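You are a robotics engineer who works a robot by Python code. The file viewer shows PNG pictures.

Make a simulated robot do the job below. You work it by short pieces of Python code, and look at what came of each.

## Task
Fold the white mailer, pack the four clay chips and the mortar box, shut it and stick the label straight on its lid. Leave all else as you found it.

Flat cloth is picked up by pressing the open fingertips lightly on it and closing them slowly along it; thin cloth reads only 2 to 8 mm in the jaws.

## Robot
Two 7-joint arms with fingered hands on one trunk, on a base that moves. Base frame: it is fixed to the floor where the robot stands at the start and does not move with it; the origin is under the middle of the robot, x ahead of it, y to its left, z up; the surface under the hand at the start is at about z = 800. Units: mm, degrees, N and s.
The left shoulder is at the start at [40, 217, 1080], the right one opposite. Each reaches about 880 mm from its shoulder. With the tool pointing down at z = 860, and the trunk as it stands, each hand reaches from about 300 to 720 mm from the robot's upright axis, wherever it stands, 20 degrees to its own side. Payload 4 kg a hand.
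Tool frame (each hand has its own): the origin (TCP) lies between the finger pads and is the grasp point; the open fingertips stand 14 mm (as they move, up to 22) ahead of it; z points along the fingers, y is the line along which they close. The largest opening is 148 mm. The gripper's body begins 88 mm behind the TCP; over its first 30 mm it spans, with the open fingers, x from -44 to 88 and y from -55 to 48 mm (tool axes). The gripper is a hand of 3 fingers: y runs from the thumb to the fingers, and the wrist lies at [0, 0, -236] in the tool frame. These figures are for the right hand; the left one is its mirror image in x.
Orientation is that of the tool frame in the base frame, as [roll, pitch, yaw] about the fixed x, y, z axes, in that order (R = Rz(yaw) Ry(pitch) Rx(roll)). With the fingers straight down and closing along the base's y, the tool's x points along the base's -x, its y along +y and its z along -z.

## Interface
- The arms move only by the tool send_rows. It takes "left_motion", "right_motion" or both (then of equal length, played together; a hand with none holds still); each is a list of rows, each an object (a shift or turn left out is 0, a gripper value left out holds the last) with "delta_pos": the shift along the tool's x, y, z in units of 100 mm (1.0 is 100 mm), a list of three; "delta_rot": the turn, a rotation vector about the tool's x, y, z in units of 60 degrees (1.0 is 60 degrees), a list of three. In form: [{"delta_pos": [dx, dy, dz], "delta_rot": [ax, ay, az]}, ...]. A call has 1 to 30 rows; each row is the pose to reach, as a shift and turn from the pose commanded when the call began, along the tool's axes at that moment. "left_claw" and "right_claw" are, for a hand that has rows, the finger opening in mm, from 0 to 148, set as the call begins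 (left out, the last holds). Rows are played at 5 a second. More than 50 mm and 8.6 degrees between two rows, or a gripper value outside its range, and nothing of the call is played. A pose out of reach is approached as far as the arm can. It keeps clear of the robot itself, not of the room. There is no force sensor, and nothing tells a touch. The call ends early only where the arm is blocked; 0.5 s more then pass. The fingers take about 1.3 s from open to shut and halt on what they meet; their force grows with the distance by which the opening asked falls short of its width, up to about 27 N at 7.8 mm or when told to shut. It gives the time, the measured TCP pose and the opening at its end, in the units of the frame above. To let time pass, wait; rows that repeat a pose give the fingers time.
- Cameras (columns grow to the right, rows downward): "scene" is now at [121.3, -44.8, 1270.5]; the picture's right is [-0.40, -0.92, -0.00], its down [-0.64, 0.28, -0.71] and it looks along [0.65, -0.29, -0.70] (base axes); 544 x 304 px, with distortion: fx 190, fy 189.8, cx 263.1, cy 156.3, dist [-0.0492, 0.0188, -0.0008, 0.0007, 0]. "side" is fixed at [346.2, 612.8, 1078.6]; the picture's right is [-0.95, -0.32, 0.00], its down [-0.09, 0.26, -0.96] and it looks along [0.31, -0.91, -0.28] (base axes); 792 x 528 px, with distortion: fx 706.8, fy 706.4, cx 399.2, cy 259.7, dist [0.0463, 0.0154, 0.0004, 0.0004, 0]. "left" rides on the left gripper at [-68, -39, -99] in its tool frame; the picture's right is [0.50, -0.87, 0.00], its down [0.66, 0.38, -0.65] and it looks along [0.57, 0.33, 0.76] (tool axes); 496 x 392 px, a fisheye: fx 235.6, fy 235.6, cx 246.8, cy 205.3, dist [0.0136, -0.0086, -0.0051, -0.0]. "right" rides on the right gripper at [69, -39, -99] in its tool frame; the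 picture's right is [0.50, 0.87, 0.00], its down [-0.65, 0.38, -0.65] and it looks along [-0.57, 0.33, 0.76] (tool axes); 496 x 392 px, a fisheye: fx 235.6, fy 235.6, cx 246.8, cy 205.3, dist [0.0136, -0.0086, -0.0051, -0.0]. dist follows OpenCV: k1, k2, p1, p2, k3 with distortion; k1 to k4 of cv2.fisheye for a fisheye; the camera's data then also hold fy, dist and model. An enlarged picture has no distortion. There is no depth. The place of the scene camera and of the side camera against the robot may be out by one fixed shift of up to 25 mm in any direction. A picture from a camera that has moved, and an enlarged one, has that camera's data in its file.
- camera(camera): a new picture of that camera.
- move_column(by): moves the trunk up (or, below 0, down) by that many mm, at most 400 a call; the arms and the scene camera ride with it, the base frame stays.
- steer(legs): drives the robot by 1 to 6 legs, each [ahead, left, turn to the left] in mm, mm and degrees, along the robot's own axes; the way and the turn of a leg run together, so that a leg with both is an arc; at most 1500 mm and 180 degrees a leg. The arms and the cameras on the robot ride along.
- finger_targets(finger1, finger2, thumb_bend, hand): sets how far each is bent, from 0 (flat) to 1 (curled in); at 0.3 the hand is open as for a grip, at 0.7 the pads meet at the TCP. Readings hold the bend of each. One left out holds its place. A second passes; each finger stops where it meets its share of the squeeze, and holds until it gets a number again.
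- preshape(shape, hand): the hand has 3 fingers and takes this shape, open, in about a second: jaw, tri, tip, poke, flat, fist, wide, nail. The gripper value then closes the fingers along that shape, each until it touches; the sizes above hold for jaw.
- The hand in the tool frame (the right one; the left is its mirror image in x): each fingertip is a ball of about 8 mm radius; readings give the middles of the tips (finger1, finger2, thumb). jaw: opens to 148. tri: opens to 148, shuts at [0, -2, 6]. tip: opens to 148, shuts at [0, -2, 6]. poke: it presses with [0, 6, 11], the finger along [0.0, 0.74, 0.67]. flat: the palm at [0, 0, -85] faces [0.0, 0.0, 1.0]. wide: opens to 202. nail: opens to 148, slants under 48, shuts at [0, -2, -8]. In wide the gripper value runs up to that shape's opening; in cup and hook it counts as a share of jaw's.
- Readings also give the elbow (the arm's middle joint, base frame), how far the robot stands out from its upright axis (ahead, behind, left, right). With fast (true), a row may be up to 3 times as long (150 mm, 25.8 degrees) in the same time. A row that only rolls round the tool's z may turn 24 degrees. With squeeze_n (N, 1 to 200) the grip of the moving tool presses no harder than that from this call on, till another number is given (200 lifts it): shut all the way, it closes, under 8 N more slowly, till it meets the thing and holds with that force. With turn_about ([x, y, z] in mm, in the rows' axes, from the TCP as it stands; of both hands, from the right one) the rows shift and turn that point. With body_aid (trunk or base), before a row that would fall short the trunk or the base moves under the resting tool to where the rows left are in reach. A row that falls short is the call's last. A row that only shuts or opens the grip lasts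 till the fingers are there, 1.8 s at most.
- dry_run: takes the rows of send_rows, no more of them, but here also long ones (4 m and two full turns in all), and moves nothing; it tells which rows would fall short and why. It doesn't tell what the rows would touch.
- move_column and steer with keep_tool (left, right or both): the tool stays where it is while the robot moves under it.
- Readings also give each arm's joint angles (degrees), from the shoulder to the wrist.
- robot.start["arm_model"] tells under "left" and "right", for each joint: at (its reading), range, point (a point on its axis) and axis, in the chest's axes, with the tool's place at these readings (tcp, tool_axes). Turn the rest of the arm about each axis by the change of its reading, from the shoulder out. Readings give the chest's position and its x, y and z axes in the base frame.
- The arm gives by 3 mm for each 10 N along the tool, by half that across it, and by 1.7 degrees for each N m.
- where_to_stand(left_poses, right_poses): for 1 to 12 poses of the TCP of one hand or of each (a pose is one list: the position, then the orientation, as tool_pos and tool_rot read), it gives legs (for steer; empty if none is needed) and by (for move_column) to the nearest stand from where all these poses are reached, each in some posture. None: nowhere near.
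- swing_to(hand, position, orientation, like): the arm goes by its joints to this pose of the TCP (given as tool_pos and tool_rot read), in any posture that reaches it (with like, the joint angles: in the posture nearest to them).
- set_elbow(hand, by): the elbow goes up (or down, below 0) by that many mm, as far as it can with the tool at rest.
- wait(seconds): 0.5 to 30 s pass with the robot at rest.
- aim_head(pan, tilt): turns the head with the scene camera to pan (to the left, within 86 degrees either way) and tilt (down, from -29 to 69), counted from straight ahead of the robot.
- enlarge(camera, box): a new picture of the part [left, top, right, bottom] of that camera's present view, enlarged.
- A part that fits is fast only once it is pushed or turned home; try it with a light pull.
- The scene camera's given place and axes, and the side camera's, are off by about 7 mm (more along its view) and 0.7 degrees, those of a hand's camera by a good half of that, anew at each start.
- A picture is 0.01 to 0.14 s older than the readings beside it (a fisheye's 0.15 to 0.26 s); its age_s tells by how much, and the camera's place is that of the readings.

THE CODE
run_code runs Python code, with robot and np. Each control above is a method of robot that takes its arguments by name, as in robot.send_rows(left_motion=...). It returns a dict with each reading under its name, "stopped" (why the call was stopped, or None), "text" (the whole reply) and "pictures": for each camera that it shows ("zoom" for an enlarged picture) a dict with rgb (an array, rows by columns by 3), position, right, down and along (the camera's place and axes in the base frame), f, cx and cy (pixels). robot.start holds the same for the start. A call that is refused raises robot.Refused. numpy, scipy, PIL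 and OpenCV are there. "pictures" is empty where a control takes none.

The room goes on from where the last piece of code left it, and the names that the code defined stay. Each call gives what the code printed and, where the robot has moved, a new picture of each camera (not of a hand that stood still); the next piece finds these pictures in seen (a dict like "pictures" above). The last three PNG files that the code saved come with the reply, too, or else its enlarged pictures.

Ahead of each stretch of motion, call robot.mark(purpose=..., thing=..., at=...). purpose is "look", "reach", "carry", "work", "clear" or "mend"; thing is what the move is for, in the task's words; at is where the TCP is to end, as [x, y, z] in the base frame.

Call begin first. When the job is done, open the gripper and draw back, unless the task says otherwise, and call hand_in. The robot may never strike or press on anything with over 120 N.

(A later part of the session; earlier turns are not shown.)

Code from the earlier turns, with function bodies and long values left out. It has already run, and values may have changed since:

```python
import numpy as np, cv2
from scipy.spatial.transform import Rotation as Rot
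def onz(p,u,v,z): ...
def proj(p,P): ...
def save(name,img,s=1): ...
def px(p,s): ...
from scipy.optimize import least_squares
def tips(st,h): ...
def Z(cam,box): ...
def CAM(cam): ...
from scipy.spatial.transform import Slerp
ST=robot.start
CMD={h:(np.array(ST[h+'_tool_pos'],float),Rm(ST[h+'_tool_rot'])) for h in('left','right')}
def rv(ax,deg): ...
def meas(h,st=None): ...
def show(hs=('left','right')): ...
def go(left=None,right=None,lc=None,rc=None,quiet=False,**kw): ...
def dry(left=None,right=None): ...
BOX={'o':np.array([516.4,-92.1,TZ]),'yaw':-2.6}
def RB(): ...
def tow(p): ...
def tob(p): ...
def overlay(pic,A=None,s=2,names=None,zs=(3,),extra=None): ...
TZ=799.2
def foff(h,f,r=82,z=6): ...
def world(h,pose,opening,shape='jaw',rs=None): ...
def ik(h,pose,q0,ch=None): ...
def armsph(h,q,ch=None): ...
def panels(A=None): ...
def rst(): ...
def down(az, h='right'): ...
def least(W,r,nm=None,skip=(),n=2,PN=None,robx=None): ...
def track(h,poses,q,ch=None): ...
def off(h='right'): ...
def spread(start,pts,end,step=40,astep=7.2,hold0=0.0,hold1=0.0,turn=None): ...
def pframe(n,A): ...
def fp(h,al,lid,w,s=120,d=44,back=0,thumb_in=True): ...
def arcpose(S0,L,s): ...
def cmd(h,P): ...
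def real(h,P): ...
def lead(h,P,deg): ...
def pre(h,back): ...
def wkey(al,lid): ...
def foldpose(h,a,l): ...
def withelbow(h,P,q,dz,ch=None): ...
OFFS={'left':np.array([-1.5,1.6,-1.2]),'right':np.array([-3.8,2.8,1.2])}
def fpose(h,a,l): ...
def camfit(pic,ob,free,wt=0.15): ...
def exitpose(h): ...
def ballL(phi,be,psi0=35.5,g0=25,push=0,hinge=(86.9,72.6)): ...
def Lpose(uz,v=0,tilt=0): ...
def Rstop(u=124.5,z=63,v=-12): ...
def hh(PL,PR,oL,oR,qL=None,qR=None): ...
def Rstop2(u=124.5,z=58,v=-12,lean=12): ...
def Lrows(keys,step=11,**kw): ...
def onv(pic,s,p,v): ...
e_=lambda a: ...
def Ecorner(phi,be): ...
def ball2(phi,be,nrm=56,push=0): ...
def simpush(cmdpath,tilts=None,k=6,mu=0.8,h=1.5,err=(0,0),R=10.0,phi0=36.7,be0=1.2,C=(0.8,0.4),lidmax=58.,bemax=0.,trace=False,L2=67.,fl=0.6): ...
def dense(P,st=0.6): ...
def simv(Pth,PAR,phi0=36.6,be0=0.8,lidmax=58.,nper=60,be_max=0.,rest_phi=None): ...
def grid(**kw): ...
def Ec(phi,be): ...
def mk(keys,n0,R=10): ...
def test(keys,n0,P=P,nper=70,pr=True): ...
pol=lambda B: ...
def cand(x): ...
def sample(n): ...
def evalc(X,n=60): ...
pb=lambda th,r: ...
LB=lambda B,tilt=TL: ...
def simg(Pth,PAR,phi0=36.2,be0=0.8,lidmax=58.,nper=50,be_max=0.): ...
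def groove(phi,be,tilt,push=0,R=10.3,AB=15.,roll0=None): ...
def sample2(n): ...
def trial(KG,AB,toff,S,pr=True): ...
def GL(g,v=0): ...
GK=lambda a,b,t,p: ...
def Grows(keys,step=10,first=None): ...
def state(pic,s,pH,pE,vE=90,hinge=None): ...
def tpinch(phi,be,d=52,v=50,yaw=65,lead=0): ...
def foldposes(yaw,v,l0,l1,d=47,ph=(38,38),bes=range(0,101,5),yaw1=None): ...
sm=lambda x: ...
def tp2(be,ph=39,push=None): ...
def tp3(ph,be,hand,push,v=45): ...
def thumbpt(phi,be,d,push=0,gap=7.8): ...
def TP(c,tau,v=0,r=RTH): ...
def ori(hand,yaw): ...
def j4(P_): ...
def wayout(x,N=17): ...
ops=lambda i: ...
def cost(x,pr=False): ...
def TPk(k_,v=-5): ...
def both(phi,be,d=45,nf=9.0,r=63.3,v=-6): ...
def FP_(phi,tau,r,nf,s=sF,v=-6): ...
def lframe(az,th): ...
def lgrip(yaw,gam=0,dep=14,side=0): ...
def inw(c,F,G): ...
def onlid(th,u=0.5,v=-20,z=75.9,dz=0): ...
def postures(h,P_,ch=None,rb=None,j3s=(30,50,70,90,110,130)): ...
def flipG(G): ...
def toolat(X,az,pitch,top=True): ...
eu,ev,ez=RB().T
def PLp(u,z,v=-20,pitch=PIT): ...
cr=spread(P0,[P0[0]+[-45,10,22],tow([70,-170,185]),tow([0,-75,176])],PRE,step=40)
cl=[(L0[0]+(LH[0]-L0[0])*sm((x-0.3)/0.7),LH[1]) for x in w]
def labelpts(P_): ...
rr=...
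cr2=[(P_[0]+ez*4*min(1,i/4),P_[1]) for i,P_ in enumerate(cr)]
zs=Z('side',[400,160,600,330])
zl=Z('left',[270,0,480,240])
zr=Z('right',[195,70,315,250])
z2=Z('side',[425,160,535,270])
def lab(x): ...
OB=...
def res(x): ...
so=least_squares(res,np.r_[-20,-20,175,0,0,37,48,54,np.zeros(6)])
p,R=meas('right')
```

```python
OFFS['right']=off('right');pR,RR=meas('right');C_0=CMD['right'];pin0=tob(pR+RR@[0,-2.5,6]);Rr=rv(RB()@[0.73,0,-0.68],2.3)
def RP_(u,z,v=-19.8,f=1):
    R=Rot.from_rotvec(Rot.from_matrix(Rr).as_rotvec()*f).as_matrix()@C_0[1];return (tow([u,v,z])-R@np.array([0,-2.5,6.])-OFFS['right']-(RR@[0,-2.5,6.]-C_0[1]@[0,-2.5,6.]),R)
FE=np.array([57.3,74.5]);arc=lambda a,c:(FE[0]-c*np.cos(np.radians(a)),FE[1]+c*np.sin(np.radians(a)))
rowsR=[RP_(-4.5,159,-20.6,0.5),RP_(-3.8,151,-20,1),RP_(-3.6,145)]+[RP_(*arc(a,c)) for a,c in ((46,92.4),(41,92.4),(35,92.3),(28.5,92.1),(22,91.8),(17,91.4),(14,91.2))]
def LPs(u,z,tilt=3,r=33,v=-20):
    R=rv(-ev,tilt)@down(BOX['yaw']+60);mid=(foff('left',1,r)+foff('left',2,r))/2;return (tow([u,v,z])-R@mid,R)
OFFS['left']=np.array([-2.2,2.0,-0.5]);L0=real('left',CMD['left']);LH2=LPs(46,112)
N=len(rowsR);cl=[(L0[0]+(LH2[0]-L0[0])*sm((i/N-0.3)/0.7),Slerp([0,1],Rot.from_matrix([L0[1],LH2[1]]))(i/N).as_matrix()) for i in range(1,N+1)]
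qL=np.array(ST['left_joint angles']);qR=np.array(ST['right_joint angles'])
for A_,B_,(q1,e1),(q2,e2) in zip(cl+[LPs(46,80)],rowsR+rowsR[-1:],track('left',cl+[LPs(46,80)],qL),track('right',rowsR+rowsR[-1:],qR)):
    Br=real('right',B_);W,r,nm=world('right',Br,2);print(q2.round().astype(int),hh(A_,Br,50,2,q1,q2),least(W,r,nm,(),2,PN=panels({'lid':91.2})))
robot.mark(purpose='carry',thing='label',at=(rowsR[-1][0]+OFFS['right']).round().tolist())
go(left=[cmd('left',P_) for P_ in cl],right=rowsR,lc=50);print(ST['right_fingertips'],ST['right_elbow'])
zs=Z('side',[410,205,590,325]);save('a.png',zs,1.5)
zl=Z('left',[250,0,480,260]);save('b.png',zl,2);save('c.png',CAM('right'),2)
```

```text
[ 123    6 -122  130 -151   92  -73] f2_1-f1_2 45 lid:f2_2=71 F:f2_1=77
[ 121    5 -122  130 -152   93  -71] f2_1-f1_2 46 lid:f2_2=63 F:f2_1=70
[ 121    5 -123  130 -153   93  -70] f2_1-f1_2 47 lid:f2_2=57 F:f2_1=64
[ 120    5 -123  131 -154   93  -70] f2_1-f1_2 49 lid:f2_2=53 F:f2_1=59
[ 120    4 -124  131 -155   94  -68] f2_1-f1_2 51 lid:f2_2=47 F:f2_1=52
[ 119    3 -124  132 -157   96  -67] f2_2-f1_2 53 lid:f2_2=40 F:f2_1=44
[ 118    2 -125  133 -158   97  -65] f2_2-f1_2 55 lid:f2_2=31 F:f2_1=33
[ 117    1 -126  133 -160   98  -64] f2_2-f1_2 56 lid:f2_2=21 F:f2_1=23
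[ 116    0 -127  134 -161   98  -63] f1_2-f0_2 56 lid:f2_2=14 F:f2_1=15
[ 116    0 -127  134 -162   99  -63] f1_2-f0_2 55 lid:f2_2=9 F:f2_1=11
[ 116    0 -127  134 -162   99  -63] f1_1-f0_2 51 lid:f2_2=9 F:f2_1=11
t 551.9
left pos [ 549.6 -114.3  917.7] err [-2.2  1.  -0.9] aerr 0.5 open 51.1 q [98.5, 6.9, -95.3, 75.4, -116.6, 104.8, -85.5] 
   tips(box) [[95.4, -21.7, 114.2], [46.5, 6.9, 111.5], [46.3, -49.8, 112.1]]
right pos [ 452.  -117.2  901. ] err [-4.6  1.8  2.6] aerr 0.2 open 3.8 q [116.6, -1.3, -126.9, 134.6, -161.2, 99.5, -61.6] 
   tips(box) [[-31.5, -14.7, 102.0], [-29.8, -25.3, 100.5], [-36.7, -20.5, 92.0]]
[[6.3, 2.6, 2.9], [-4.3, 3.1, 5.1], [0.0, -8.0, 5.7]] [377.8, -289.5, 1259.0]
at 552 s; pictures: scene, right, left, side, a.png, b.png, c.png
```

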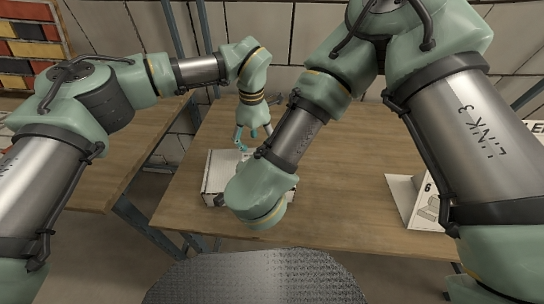

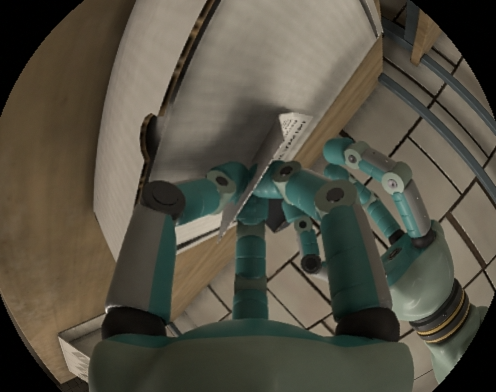

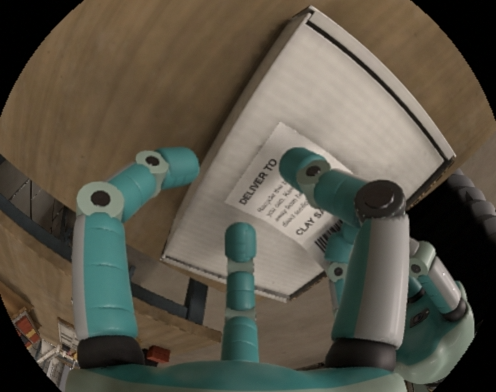

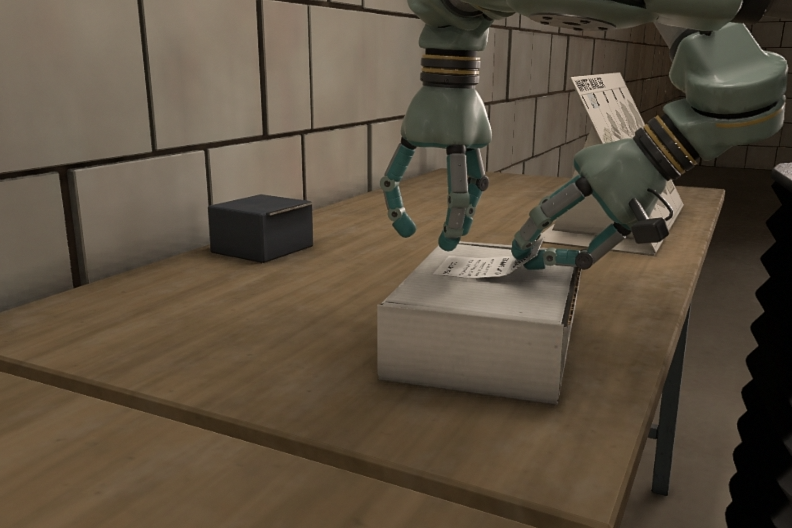

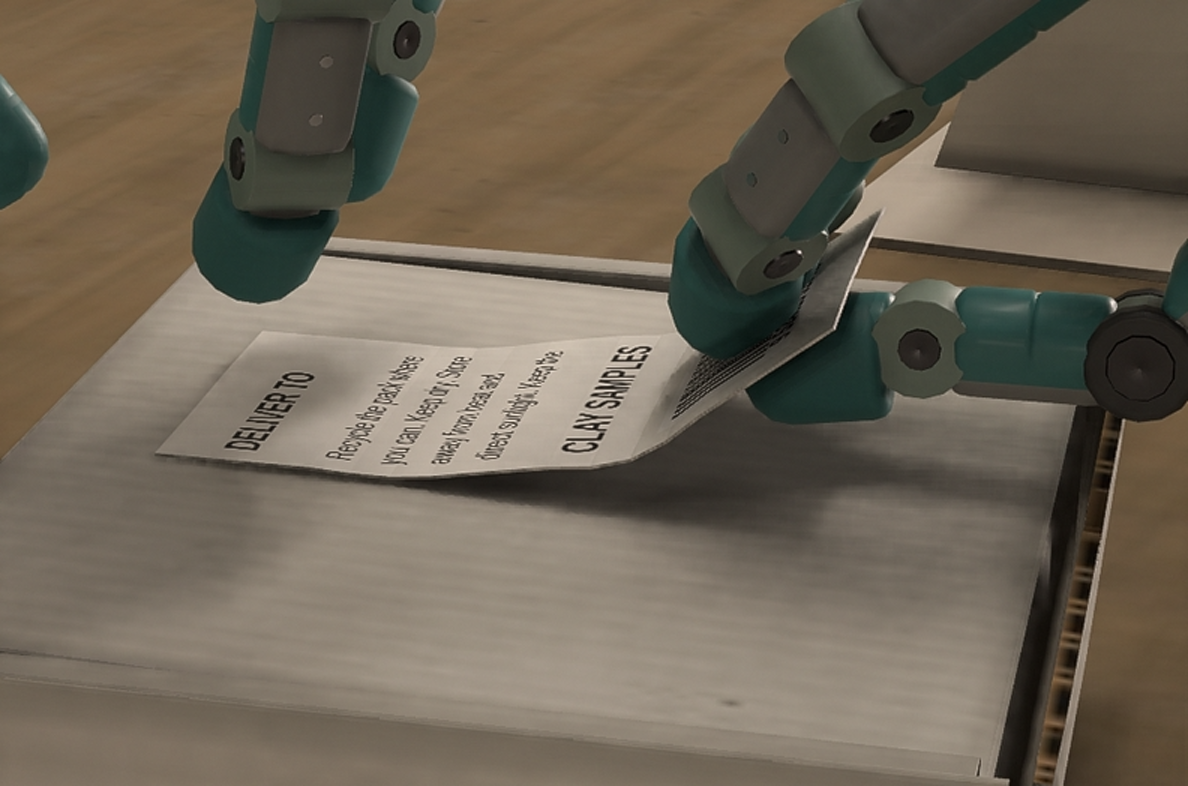

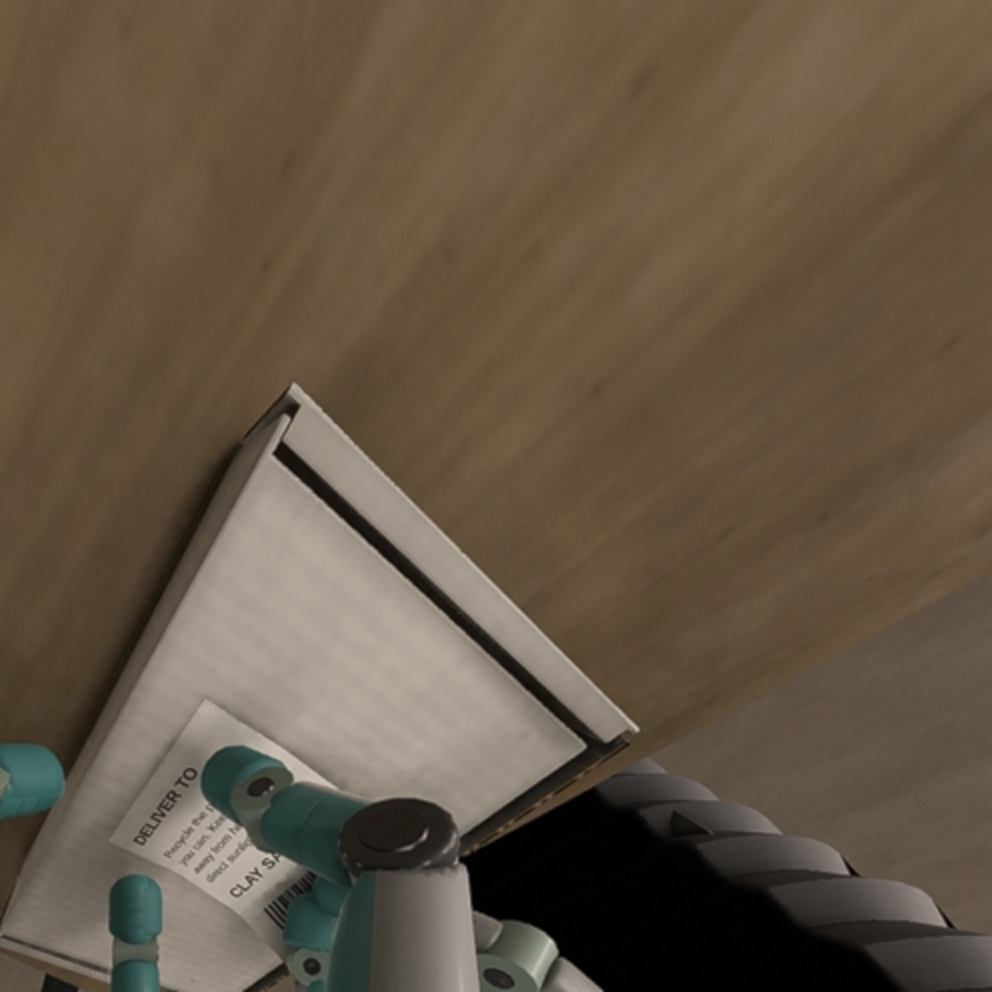

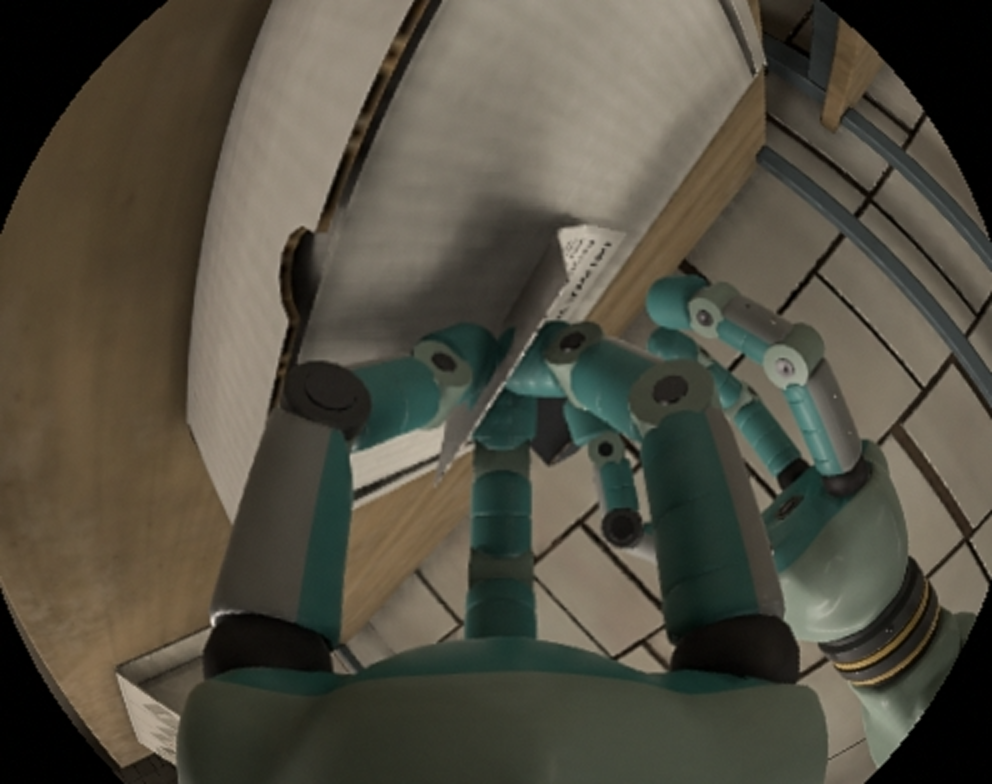

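```python
zl2=Z('left',[200,100,320,230]);save('a.png',zl2,2)
a=tob(onz(zl,*px((206,700),2),TZ+74.8));b=tob(onz(zl,*px((109,838),2),TZ+74.8));print('left cam far edge',a.round(1),b.round(1),np.degrees(np.arctan2(-(b-a)[0],(b-a)[1])))
a=tob(onz(zs,*px((262,331),1.5),TZ+74.8));b=tob(onz(zs,*px((157,453),1.5),TZ+74.8));print('side far edge',a.round(1),b.round(1),np.degrees(np.arctan2(-(b-a)[0],(b-a)[1])))
c=[tob(onz(zl,*px(p_,2),TZ+z_)) for p_,z_ in (((294,383),74.5),((638,730),74.5),((1,936),74.5))];print(np.round(c,1),'box right edge heading',np.degrees(np.arctan2((c[0]-c[1])[1],(c[0]-c[1])[0])),'rear edge',np.degrees(np.arctan2(-(c[2]-c[0])[0],(c[2]-c[0])[1])))
```

```text
left cam far edge [ 55.9 -56.9  74.8] [57.1 16.9 74.8] -0.9320454801522196
side far edge [ 59.1 -59.8  74.8] [58.7 16.5 74.8] 0.32923953863094557
[[  81.5 -127.6   74.5]
 [ -81.6 -127.2   74.5]
 [  77.9  115.6   74.5]] box right edge heading -0.14865618706863162 rear edge 0.8424541002506477
at 552 s; pictures: a.png
```

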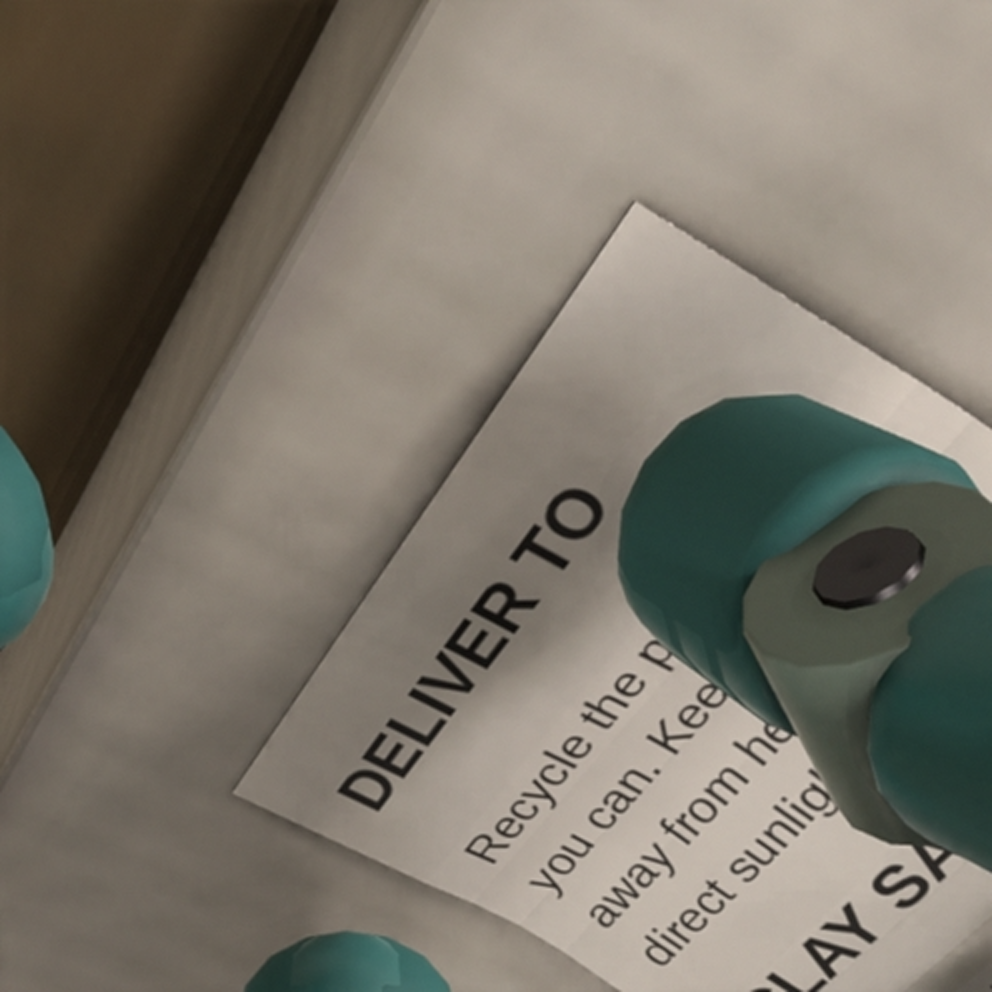

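```python
OFFS['left']=np.array([-2.2,1.2,-0.7])
pr1=[LPs(45,105,v=-20.5),LPs(43.5,95,v=-20.5),LPs(43,87,v=-20.5),LPs(43,83,v=-20.5),LPs(43,80.5,v=-20.5),LPs(43,80,v=-20.5)]
OFFS['right']=off('right');P0=real('right',CMD['right'])
REST=toolat(np.array([440,-310,985.]),BOX['yaw']+5,62,False)
o1=[(P0[0]-eu*a+ez*b,P0[1]) for a,b in ((1,0.5),(8,4),(20,10),(34,17))]
o2=spread(o1[-1],[o1[-1][0]-eu*10+ez*22-ev*30],REST,step=36)
qL=track('left',pr1,np.array(ST['left_joint angles']))[-1][0];qR=np.array(ST['right_joint angles'])
for i,(B_,(q2,e2)) in enumerate(zip(o1+o2,track('right',o1+o2,qR))):
    op=18 if i<4 else min(90,18+23*(i-3));W,r,nm=world('right',B_,op);Wa,ra=armsph('right',q2);print(q2.round().astype(int),round(e2),hh(pr1[-1],B_,50,op,qL,q2),least(W,r,nm,(),2,PN=panels({'lid':91.2})),least(Wa,ra,None,(),2))
print(hh(LPs(-42,80),REST,50,90,ik('left',LPs(-42,80),qL)[0],q2))
rr=dry(right=[cmd('right',P_) for P_ in o1+o2]);assert 'every row is in reach' in rr['text']
robot.mark(purpose='work',thing='label',at=pr1[-1][0].round().tolist())
go(left=[cmd('left',P_) for P_ in pr1])
zs=Z('side',[410,205,590,325]);save('a.png',zs,1.5)
```

```text
[ 116   -1 -127  134 -161   99  -62] 0 f1_1-f0_2 47 F:f2_1=5 lid:f2_2=5 belly=74 F=168
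[ 117   -2 -126  135 -160  100  -61] 0 f1_1-f0_2 53 F:f2_1=6 lid:f2_2=8 belly=74 F=174
[ 118   -3 -125  137 -160  102  -60] 0 f1_1-f0_2 64 F:f2_2=10 lid:f2_2=15 belly=74 F=186
[ 119   -4 -123  140 -159  104  -59] 0 f1_0-f0_2 76 F:f2_2=17 lid:f2_2=23 belly=74 F=200
[ 121    0 -122  142 -156  102  -61] 0 palm-f0_2 71 F:tip2=22 lid:tip2=28 belly=89 F=213
[ 122    4 -120  144 -153  100  -64] 1 palm-tip0 65 F:tip2=29 lid:tip2=37 belly=105 F=225
[ 123   10 -119  144 -148   96  -69] 7 palm-tip0 57 F:tip2=36 lid:tip2=45 belly=126 F=235
[ 125   16 -118  144 -142   92  -75] 11 palm-tip0 58 F:tip2=47 lid:tip2=55 belly=133 card=222
[ 127   23 -118  144 -136   87  -82] 13 palm-tip0 63 F:tip2=57 oR:tip2=59 belly=133 card=212
[ 130   30 -119  144 -132   84  -90] 11 palm-tip0 73 F:tip2=68 oR:tip2=69 belly=133 card=209
[ 132   36 -121  144 -129   81  -96] 7 palm-tip0 85 F:tip2=82 oR:tip2=82 belly=133 card=211
[ 133   41 -123  144 -128   79 -101] 0 palm-tip0 95 oR:tip2=95 F:tip2=96 belly=133 card=214
[ 135   45 -124  142 -124   77 -108] 0 palm-tip0 104 oR:tip2=107 sR:tip2=108 belly=133 card=209
[ 135   47 -125  139 -121   76 -115] 0 palm-f0_2 112 oR:tip2=118 sR:tip2=119 belly=133 card=205
cam-f0_2 57
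right hand would fall short: row 7, 8, 9, 10, 11, 12, 13, 14 (row 7: joint 4 at its end (1 is at the shoulder); short by 22.0 mm and 2.0 degrees; another posture of the arm reaches the last pose; with body_aid the robot looks for a place from which the rows are in reach)
right fingertips at the last pose, as now bent (base frame): [[443.0, -303.0, 989.0], [446.0, -313.0, 987.0], [436.0, -311.0, 982.0]]
Traceback (most recent call last):
  File "code421", line 11, in <module>
    rr=dry(right=[cmd('right',P_) for P_ in o1+o2]);assert 'every row is in reach' in rr['text']
                                                           ^^^^^^^^^^^^^^^^^^^^^^^^^^^^^^^^^^^^^
AssertionError
at 552 s; pictures: scene, side
```

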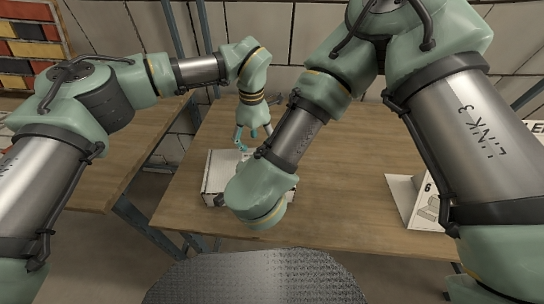

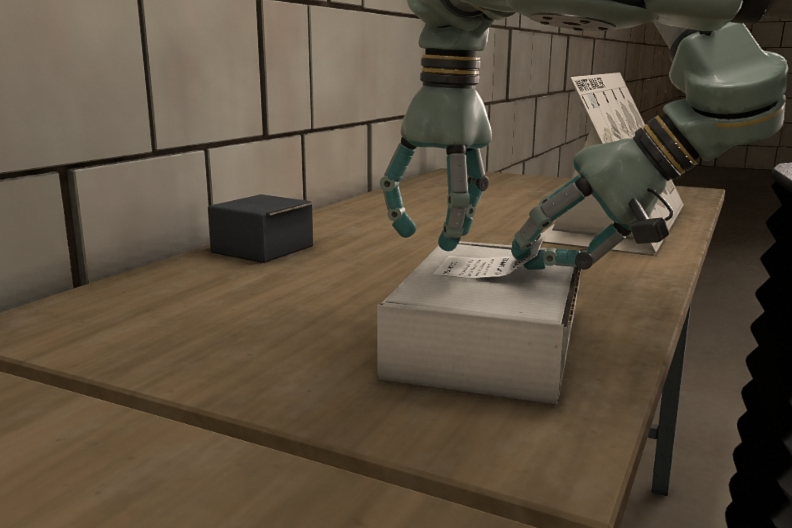

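```python
REST=toolat(np.array([465,-325,975.]),BOX['yaw']+5,86,False)
o2=spread(o1[-1],[o1[-1][0]-eu*2+ez*22-ev*32,tow([-50,-140,160])],REST,step=38,hold1=0.25)
for i,(B_,(q2,e2)) in enumerate(zip(o1+o2,track('right',o1+o2,qR))):
    op=18 if i<4 else min(90,18+23*(i-3));W,r,nm=world('right',B_,op);Wa,ra=armsph('right',q2);print(q2.round().astype(int),round(e2),hh(pr1[-1],B_,50,op,qL,q2),least(W,r,nm,(),1,PN=panels({'lid':91.2})),least(Wa,ra,None,(),2))
print(hh(LPs(-42,80),REST,50,90,ik('left',LPs(-42,80),qL)[0],q2))
rr=dry(right=[cmd('right',P_) for P_ in o1+o2]);assert 'every row is in reach' in rr['text']
robot.mark(purpose='work',thing='label',at=pr1[-1][0].round().tolist())
go(left=[cmd('left',P_) for P_ in pr1])
zs=Z('side',[410,205,590,325]);save('a.png',zs,1.5)
```

```text
[ 116   -1 -127  134 -161   99  -62] 0 f1_1-f0_2 47 F:f2_1=5 belly=74 F=168
[ 117   -2 -126  135 -160  100  -61] 0 f1_1-f0_2 53 F:f2_1=6 belly=74 F=174
[ 118   -3 -125  137 -160  102  -60] 0 f1_1-f0_2 64 F:f2_2=10 belly=74 F=186
[ 119   -4 -123  140 -159  104  -59] 0 f1_0-f0_2 76 F:f2_2=17 belly=74 F=200
[ 120    4 -120  140 -151   97  -66] 0 palm-f0_2 67 F:tip2=22 belly=106 F=214
[ 121   11 -116  139 -141   91  -74] 0 palm-f0_2 57 F:tip2=31 belly=133 card=220
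[ 122   21 -115  137 -131   84  -86] 0 palm-f0_2 46 F:tip2=41 belly=133 card=192
[ 123   31 -116  132 -119   80 -104] 0 palm-f0_2 44 F:tip2=51 belly=133 card=174
[ 124   37 -117  126 -109   81 -121] 0 f2_0-tip0 54 oR:tip2=71 belly=133 card=172
[ 124   39 -118  119 -101   84 -135] 0 f2_0-tip0 71 oR:tip0=86 belly=133 card=172
[ 125   41 -119  114  -97   88 -145] 0 f2_0-f0_2 86 oR:tip0=93 belly=133 card=168
[ 126   42 -120  113  -97   89 -148] 0 f2_0-f0_2 98 oR:tip0=101 belly=133 card=167
[ 126   43 -120  112  -97   89 -150] 0 cam-f0_1 101 oR:tip0=108 belly=133 card=167
cam-f0_1 51
every row is in reach
right fingertips at the last pose, as now bent (base frame): [[470.0, -317.0, 977.0], [472.0, -328.0, 975.0], [460.0, -326.0, 974.0]]
t 553.3
left pos [ 546.5 -113.1  889.4] err [-2.4  2.   2.6] aerr 0.5 open 51.9 q [95.8, 7.4, -96.0, 76.8, -117.8, 102.3, -83.2] 
   tips(box) [[92.3, -20.4, 85.9], [42.3, 7.5, 84.3], [43.3, -48.5, 83.9]]
at 553 s; pictures: scene, left, side, a.png
```

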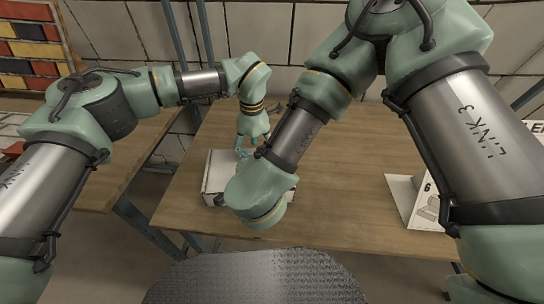

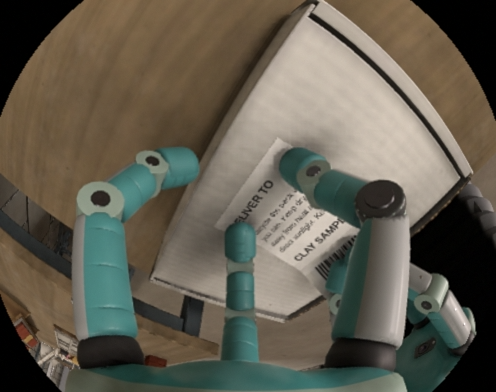

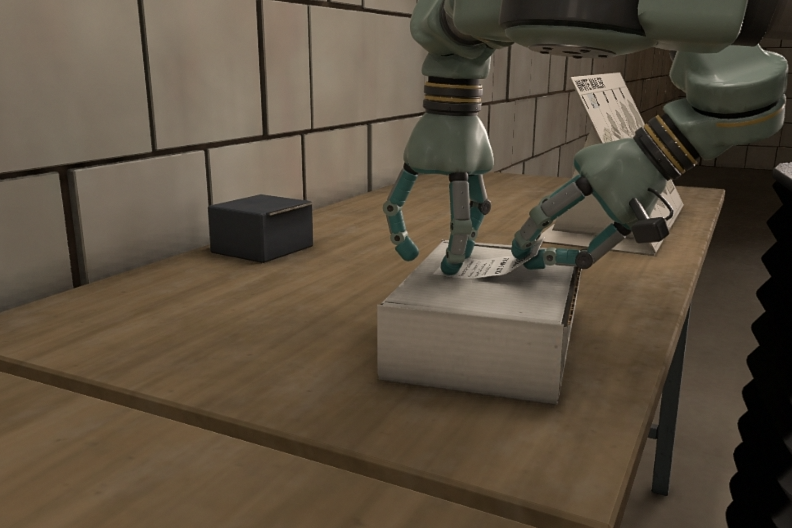

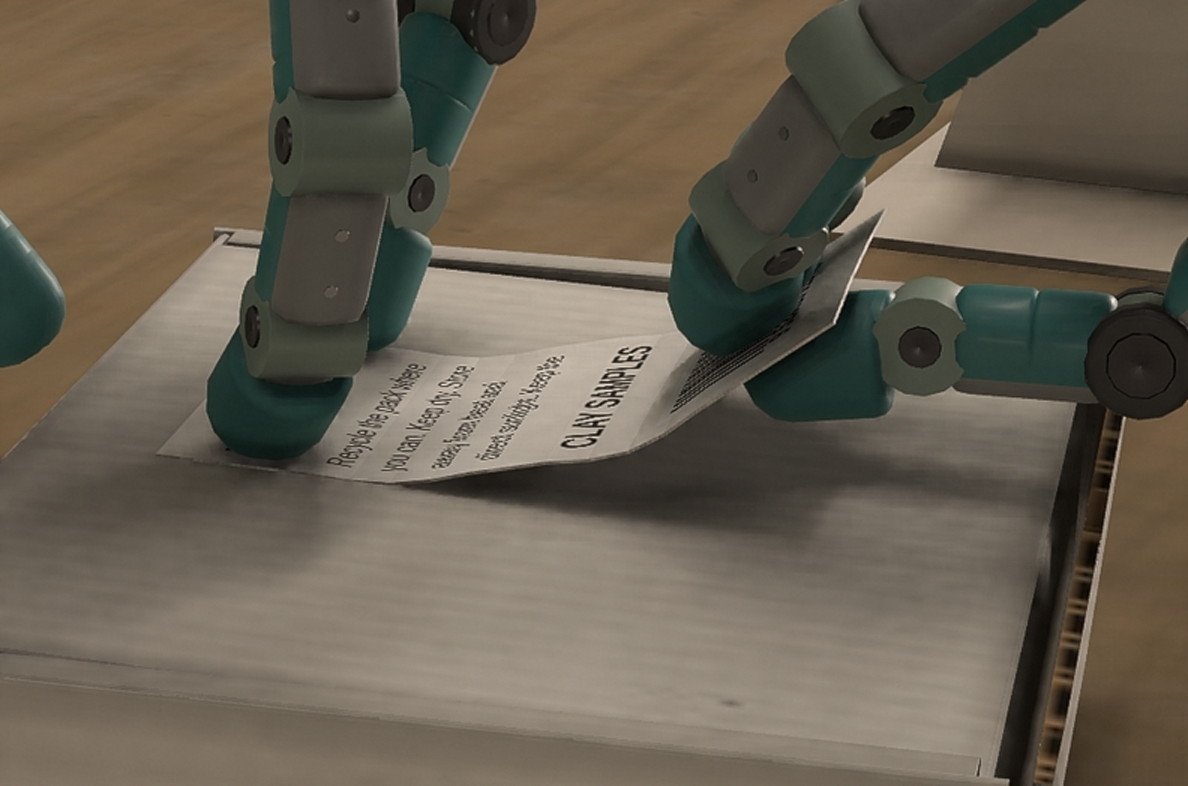

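```python
robot.mark(purpose='clear',thing='label',at=REST[0].round().tolist())
go(right=[CMD['right']]+[cmd('right',P_) for P_ in o1[1:]],rc=17)
zs=Z('side',[410,205,620,335]);save('a.png',zs,1.5)
```

```text
t 556.2
right pos [ 419.1 -117.9  918. ] err [-3.5  2.1  2.6] aerr 0.4 open 15.8 q [119.3, -3.6, -123.4, 139.8, -158.6, 103.7, -58.9] 
   tips(box) [[-57.8, -7.2, 121.7], [-59.9, -34.7, 120.8], [-75.2, -19.9, 103.0]]
at 556 s; pictures: scene, right, side, a.png
```

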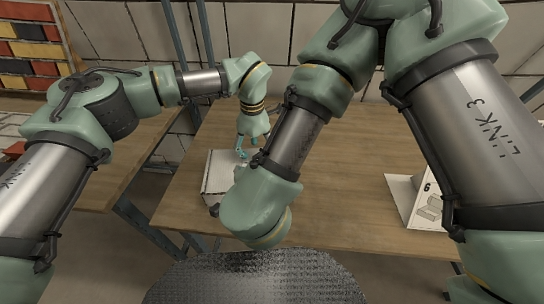

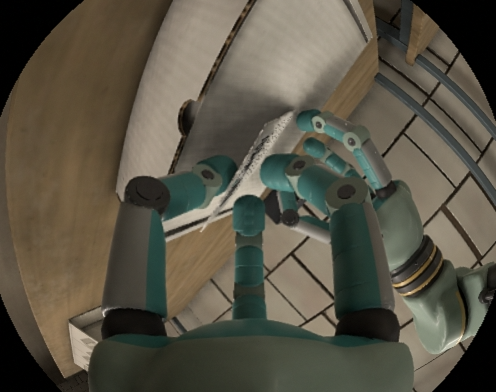

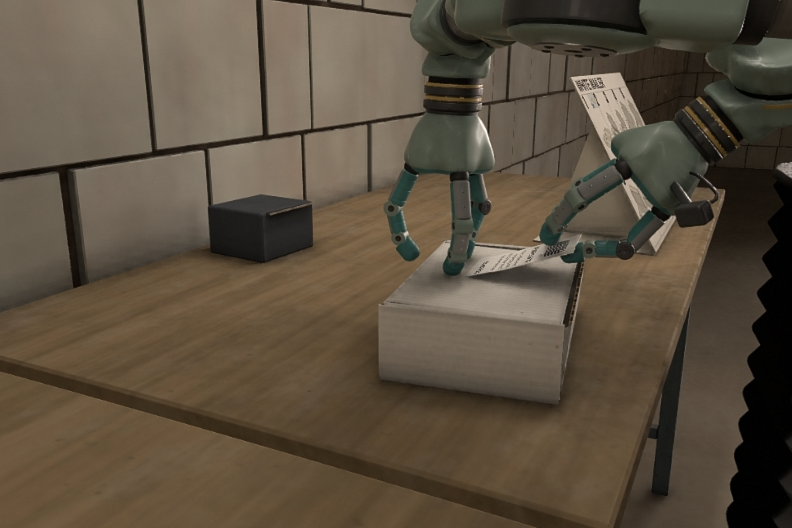

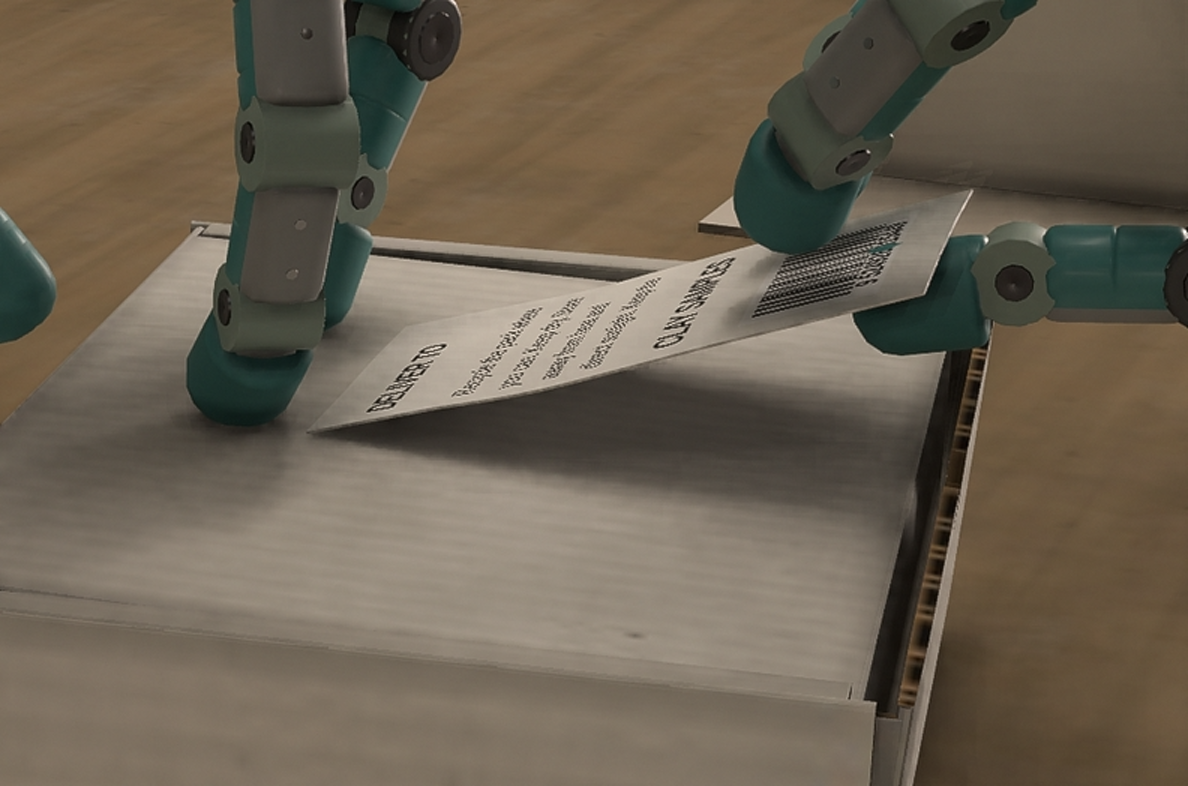

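```python
zr=Z('right',[170,95,330,250]);save('a.png',zr,2)
z2=Z('side',[530,215,610,280]);save('b.png',overlay(z2,s=1,names=['x'],extra=list(tips(ST,'right'))),1.5)
zl=Z('left',[190,110,400,320]);save('c.png',zl,2)
print(ST['text']);show()
```

```text
t: 556.2
left_tool_pos: [544.7, -113.6, 891.2]
left_tool_rot: [178.8, 2.2, 152.3]
left_opening: 49.4
left_shape: jaw
left_bend: [0.57, 0.56, 0.57]
left_fingertips: [[-29.1, 15.7, 5.9], [28.7, 15.3, 5.5], [-0.3, -33.0, 5.7]]
left_joint angles: [95.8, 7.0, -96.2, 76.2, -117.5, 102.6, -83.6]
left_elbow: [388.6, 125.3, 1144.7]
right_tool_pos: [419.1, -117.9, 918.0]
right_tool_rot: [131.9, -2.0, 90.4]
right_opening: 15.8
right_shape: jaw
right_bend: [0.66, 0.66, 0.66]
right_fingertips: [[13.7, 8.7, 6.1], [-13.9, 7.8, 5.0], [-0.1, -16.3, 5.5]]
right_joint angles: [119.3, -3.6, -123.4, 139.8, -158.6, 103.7, -58.9]
right_elbow: [368.5, -273.6, 1272.3]
right joints allow a turn about the tool's z of: [240.0, -80.0]
trunk travel left (down, up): [-280.0, 226.0]
robot x, y, heading: [-0.4, -124.4, 2.8]
stands out: [616.0, 276.0, 298.0, 279.0]
chest position: [1.4, -123.4, 1108.3]
chest axes: [[0.9989, 0.0473, -0.003], [-0.0473, 0.9989, 0.0], [0.003, 0.0001, 1.0]]
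head pan, tilt: [-4.0, 46.0]
left pos [ 544.7 -113.6  891.2] err [-4.2  1.5  4.4] aerr 0.8 open 49.4 q [95.8, 7.0, -96.2, 76.2, -117.5, 102.6, -83.6] 
   tips(box) [[90.5, -20.7, 87.6], [40.0, 7.3, 85.7], [41.5, -49.0, 85.6]]
right pos [ 419.1 -117.9  918. ] err [-3.5  2.1  2.6] aerr 0.4 open 15.8 q [119.3, -3.6, -123.4, 139.8, -158.6, 103.7, -58.9] 
   tips(box) [[-57.8, -7.2, 121.7], [-59.9, -34.7, 120.8], [-75.2, -19.9, 103.0]]
at 556 s; pictures: a.png, b.png, c.png
```

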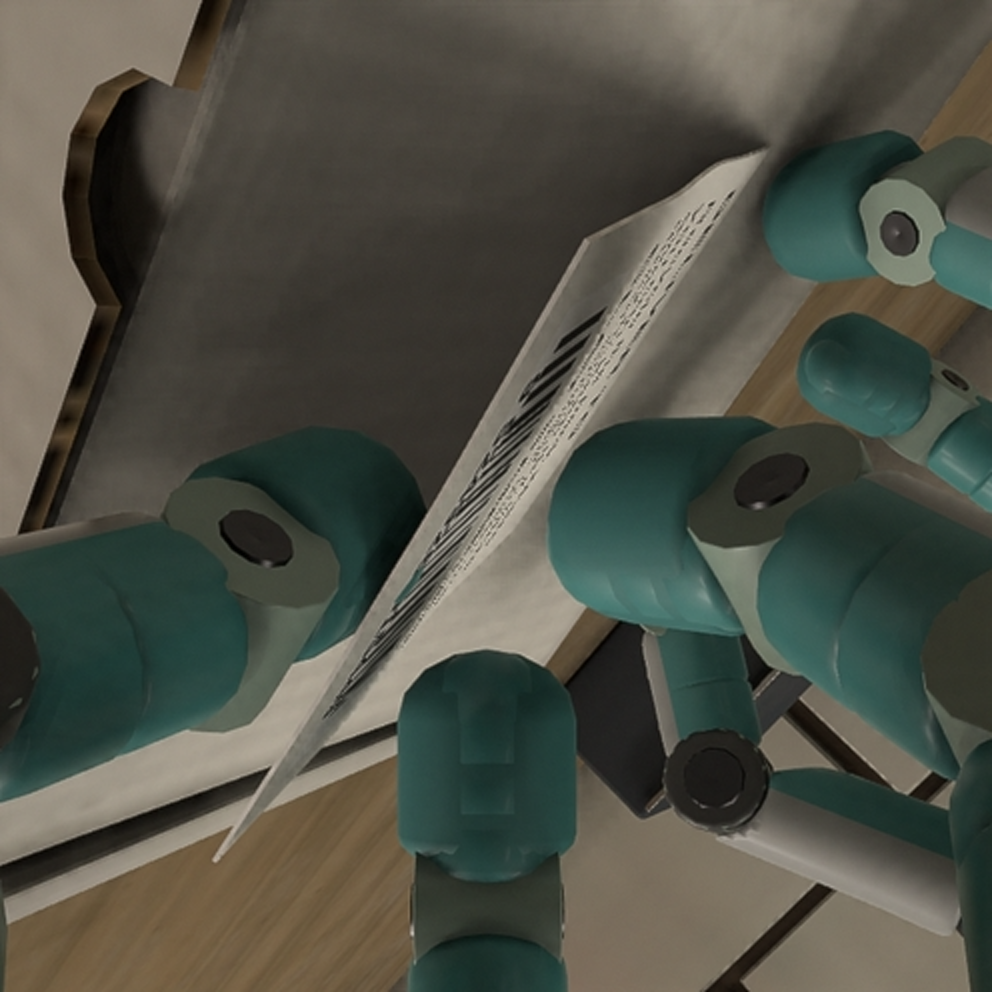

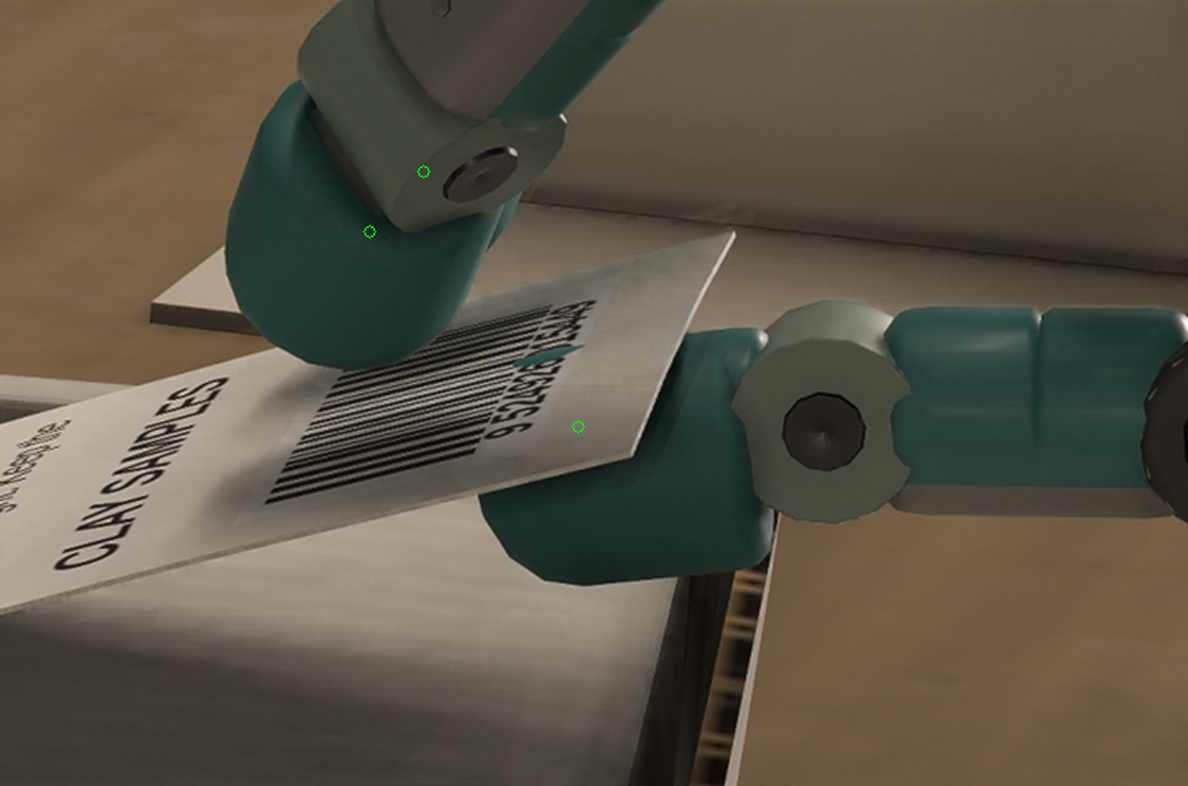

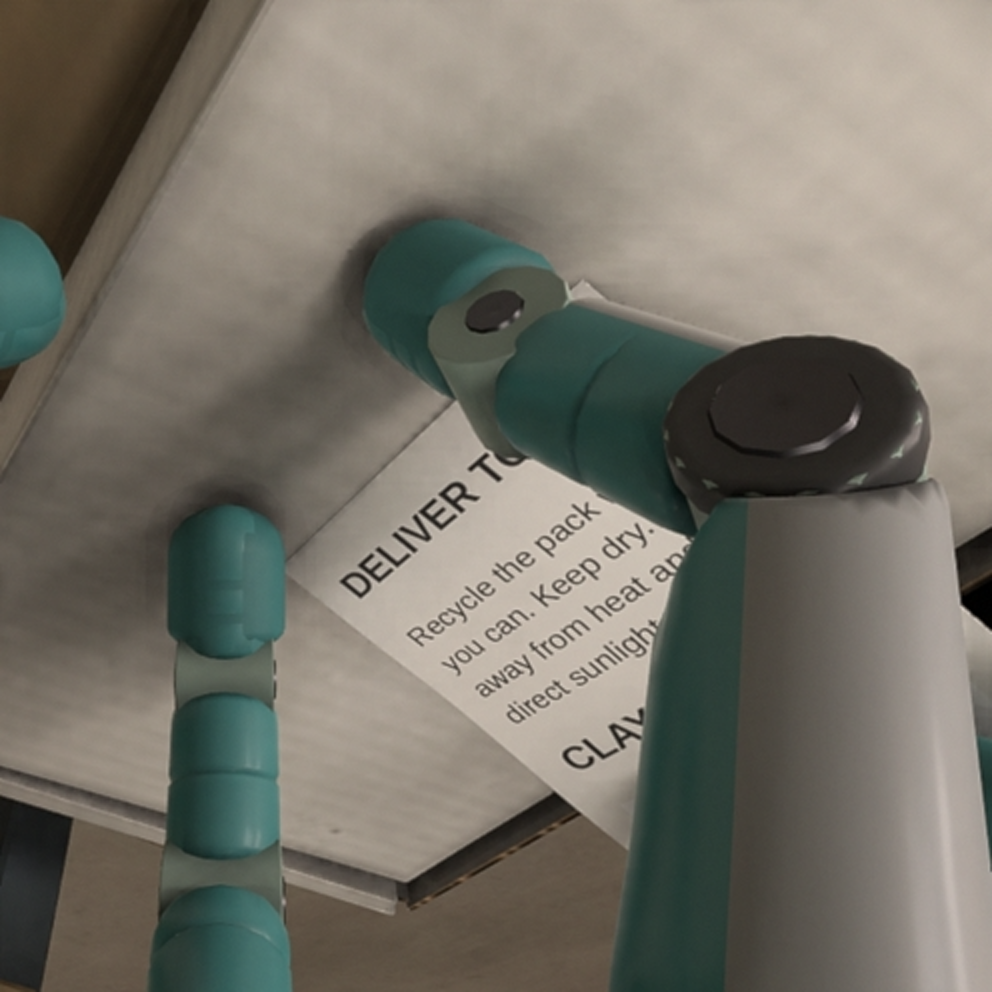

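```python
import inspect
print(BOX)
show()
```

```text
{'o': array([486.9, -95.3, 799.2]), 'yaw': np.float64(1.7575846992259438)}
left pos [ 544.7 -113.6  891.2] err [-4.2  1.5  4.4] aerr 0.8 open 49.4 q [95.8, 7.0, -96.2, 76.2, -117.5, 102.6, -83.6] 
   tips(box) [[90.5, -20.7, 87.6], [40.0, 7.3, 85.7], [41.5, -49.0, 85.6]]
right pos [ 419.1 -117.9  918. ] err [-3.5  2.1  2.6] aerr 0.4 open 15.8 q [119.3, -3.6, -123.4, 139.8, -158.6, 103.7, -58.9] 
   tips(box) [[-57.8, -7.2, 121.7], [-59.9, -34.7, 120.8], [-75.2, -19.9, 103.0]]
at 556 s; pictures: none, as the robot has not moved
```

```python
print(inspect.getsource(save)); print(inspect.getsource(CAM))
zs=Z('side',[410,205,620,335]); zl=Z('left',[190,110,400,320]); zc=Z('scene',[190,135,310,215])
save(zs,'s.png');save(zl,'l.png');save(zc,'c.png')
```

```text
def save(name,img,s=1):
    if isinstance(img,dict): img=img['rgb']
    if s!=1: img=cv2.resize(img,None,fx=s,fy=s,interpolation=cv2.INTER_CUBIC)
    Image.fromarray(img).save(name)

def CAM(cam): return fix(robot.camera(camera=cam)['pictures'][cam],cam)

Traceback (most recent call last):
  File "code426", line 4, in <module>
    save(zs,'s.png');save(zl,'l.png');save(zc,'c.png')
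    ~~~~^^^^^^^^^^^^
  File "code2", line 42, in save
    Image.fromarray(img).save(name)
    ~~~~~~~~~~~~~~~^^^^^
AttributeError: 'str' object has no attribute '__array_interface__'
at 556 s; pictures: 1200_zoom.png, 1201_zoom.png, 1202_zoom.png
```

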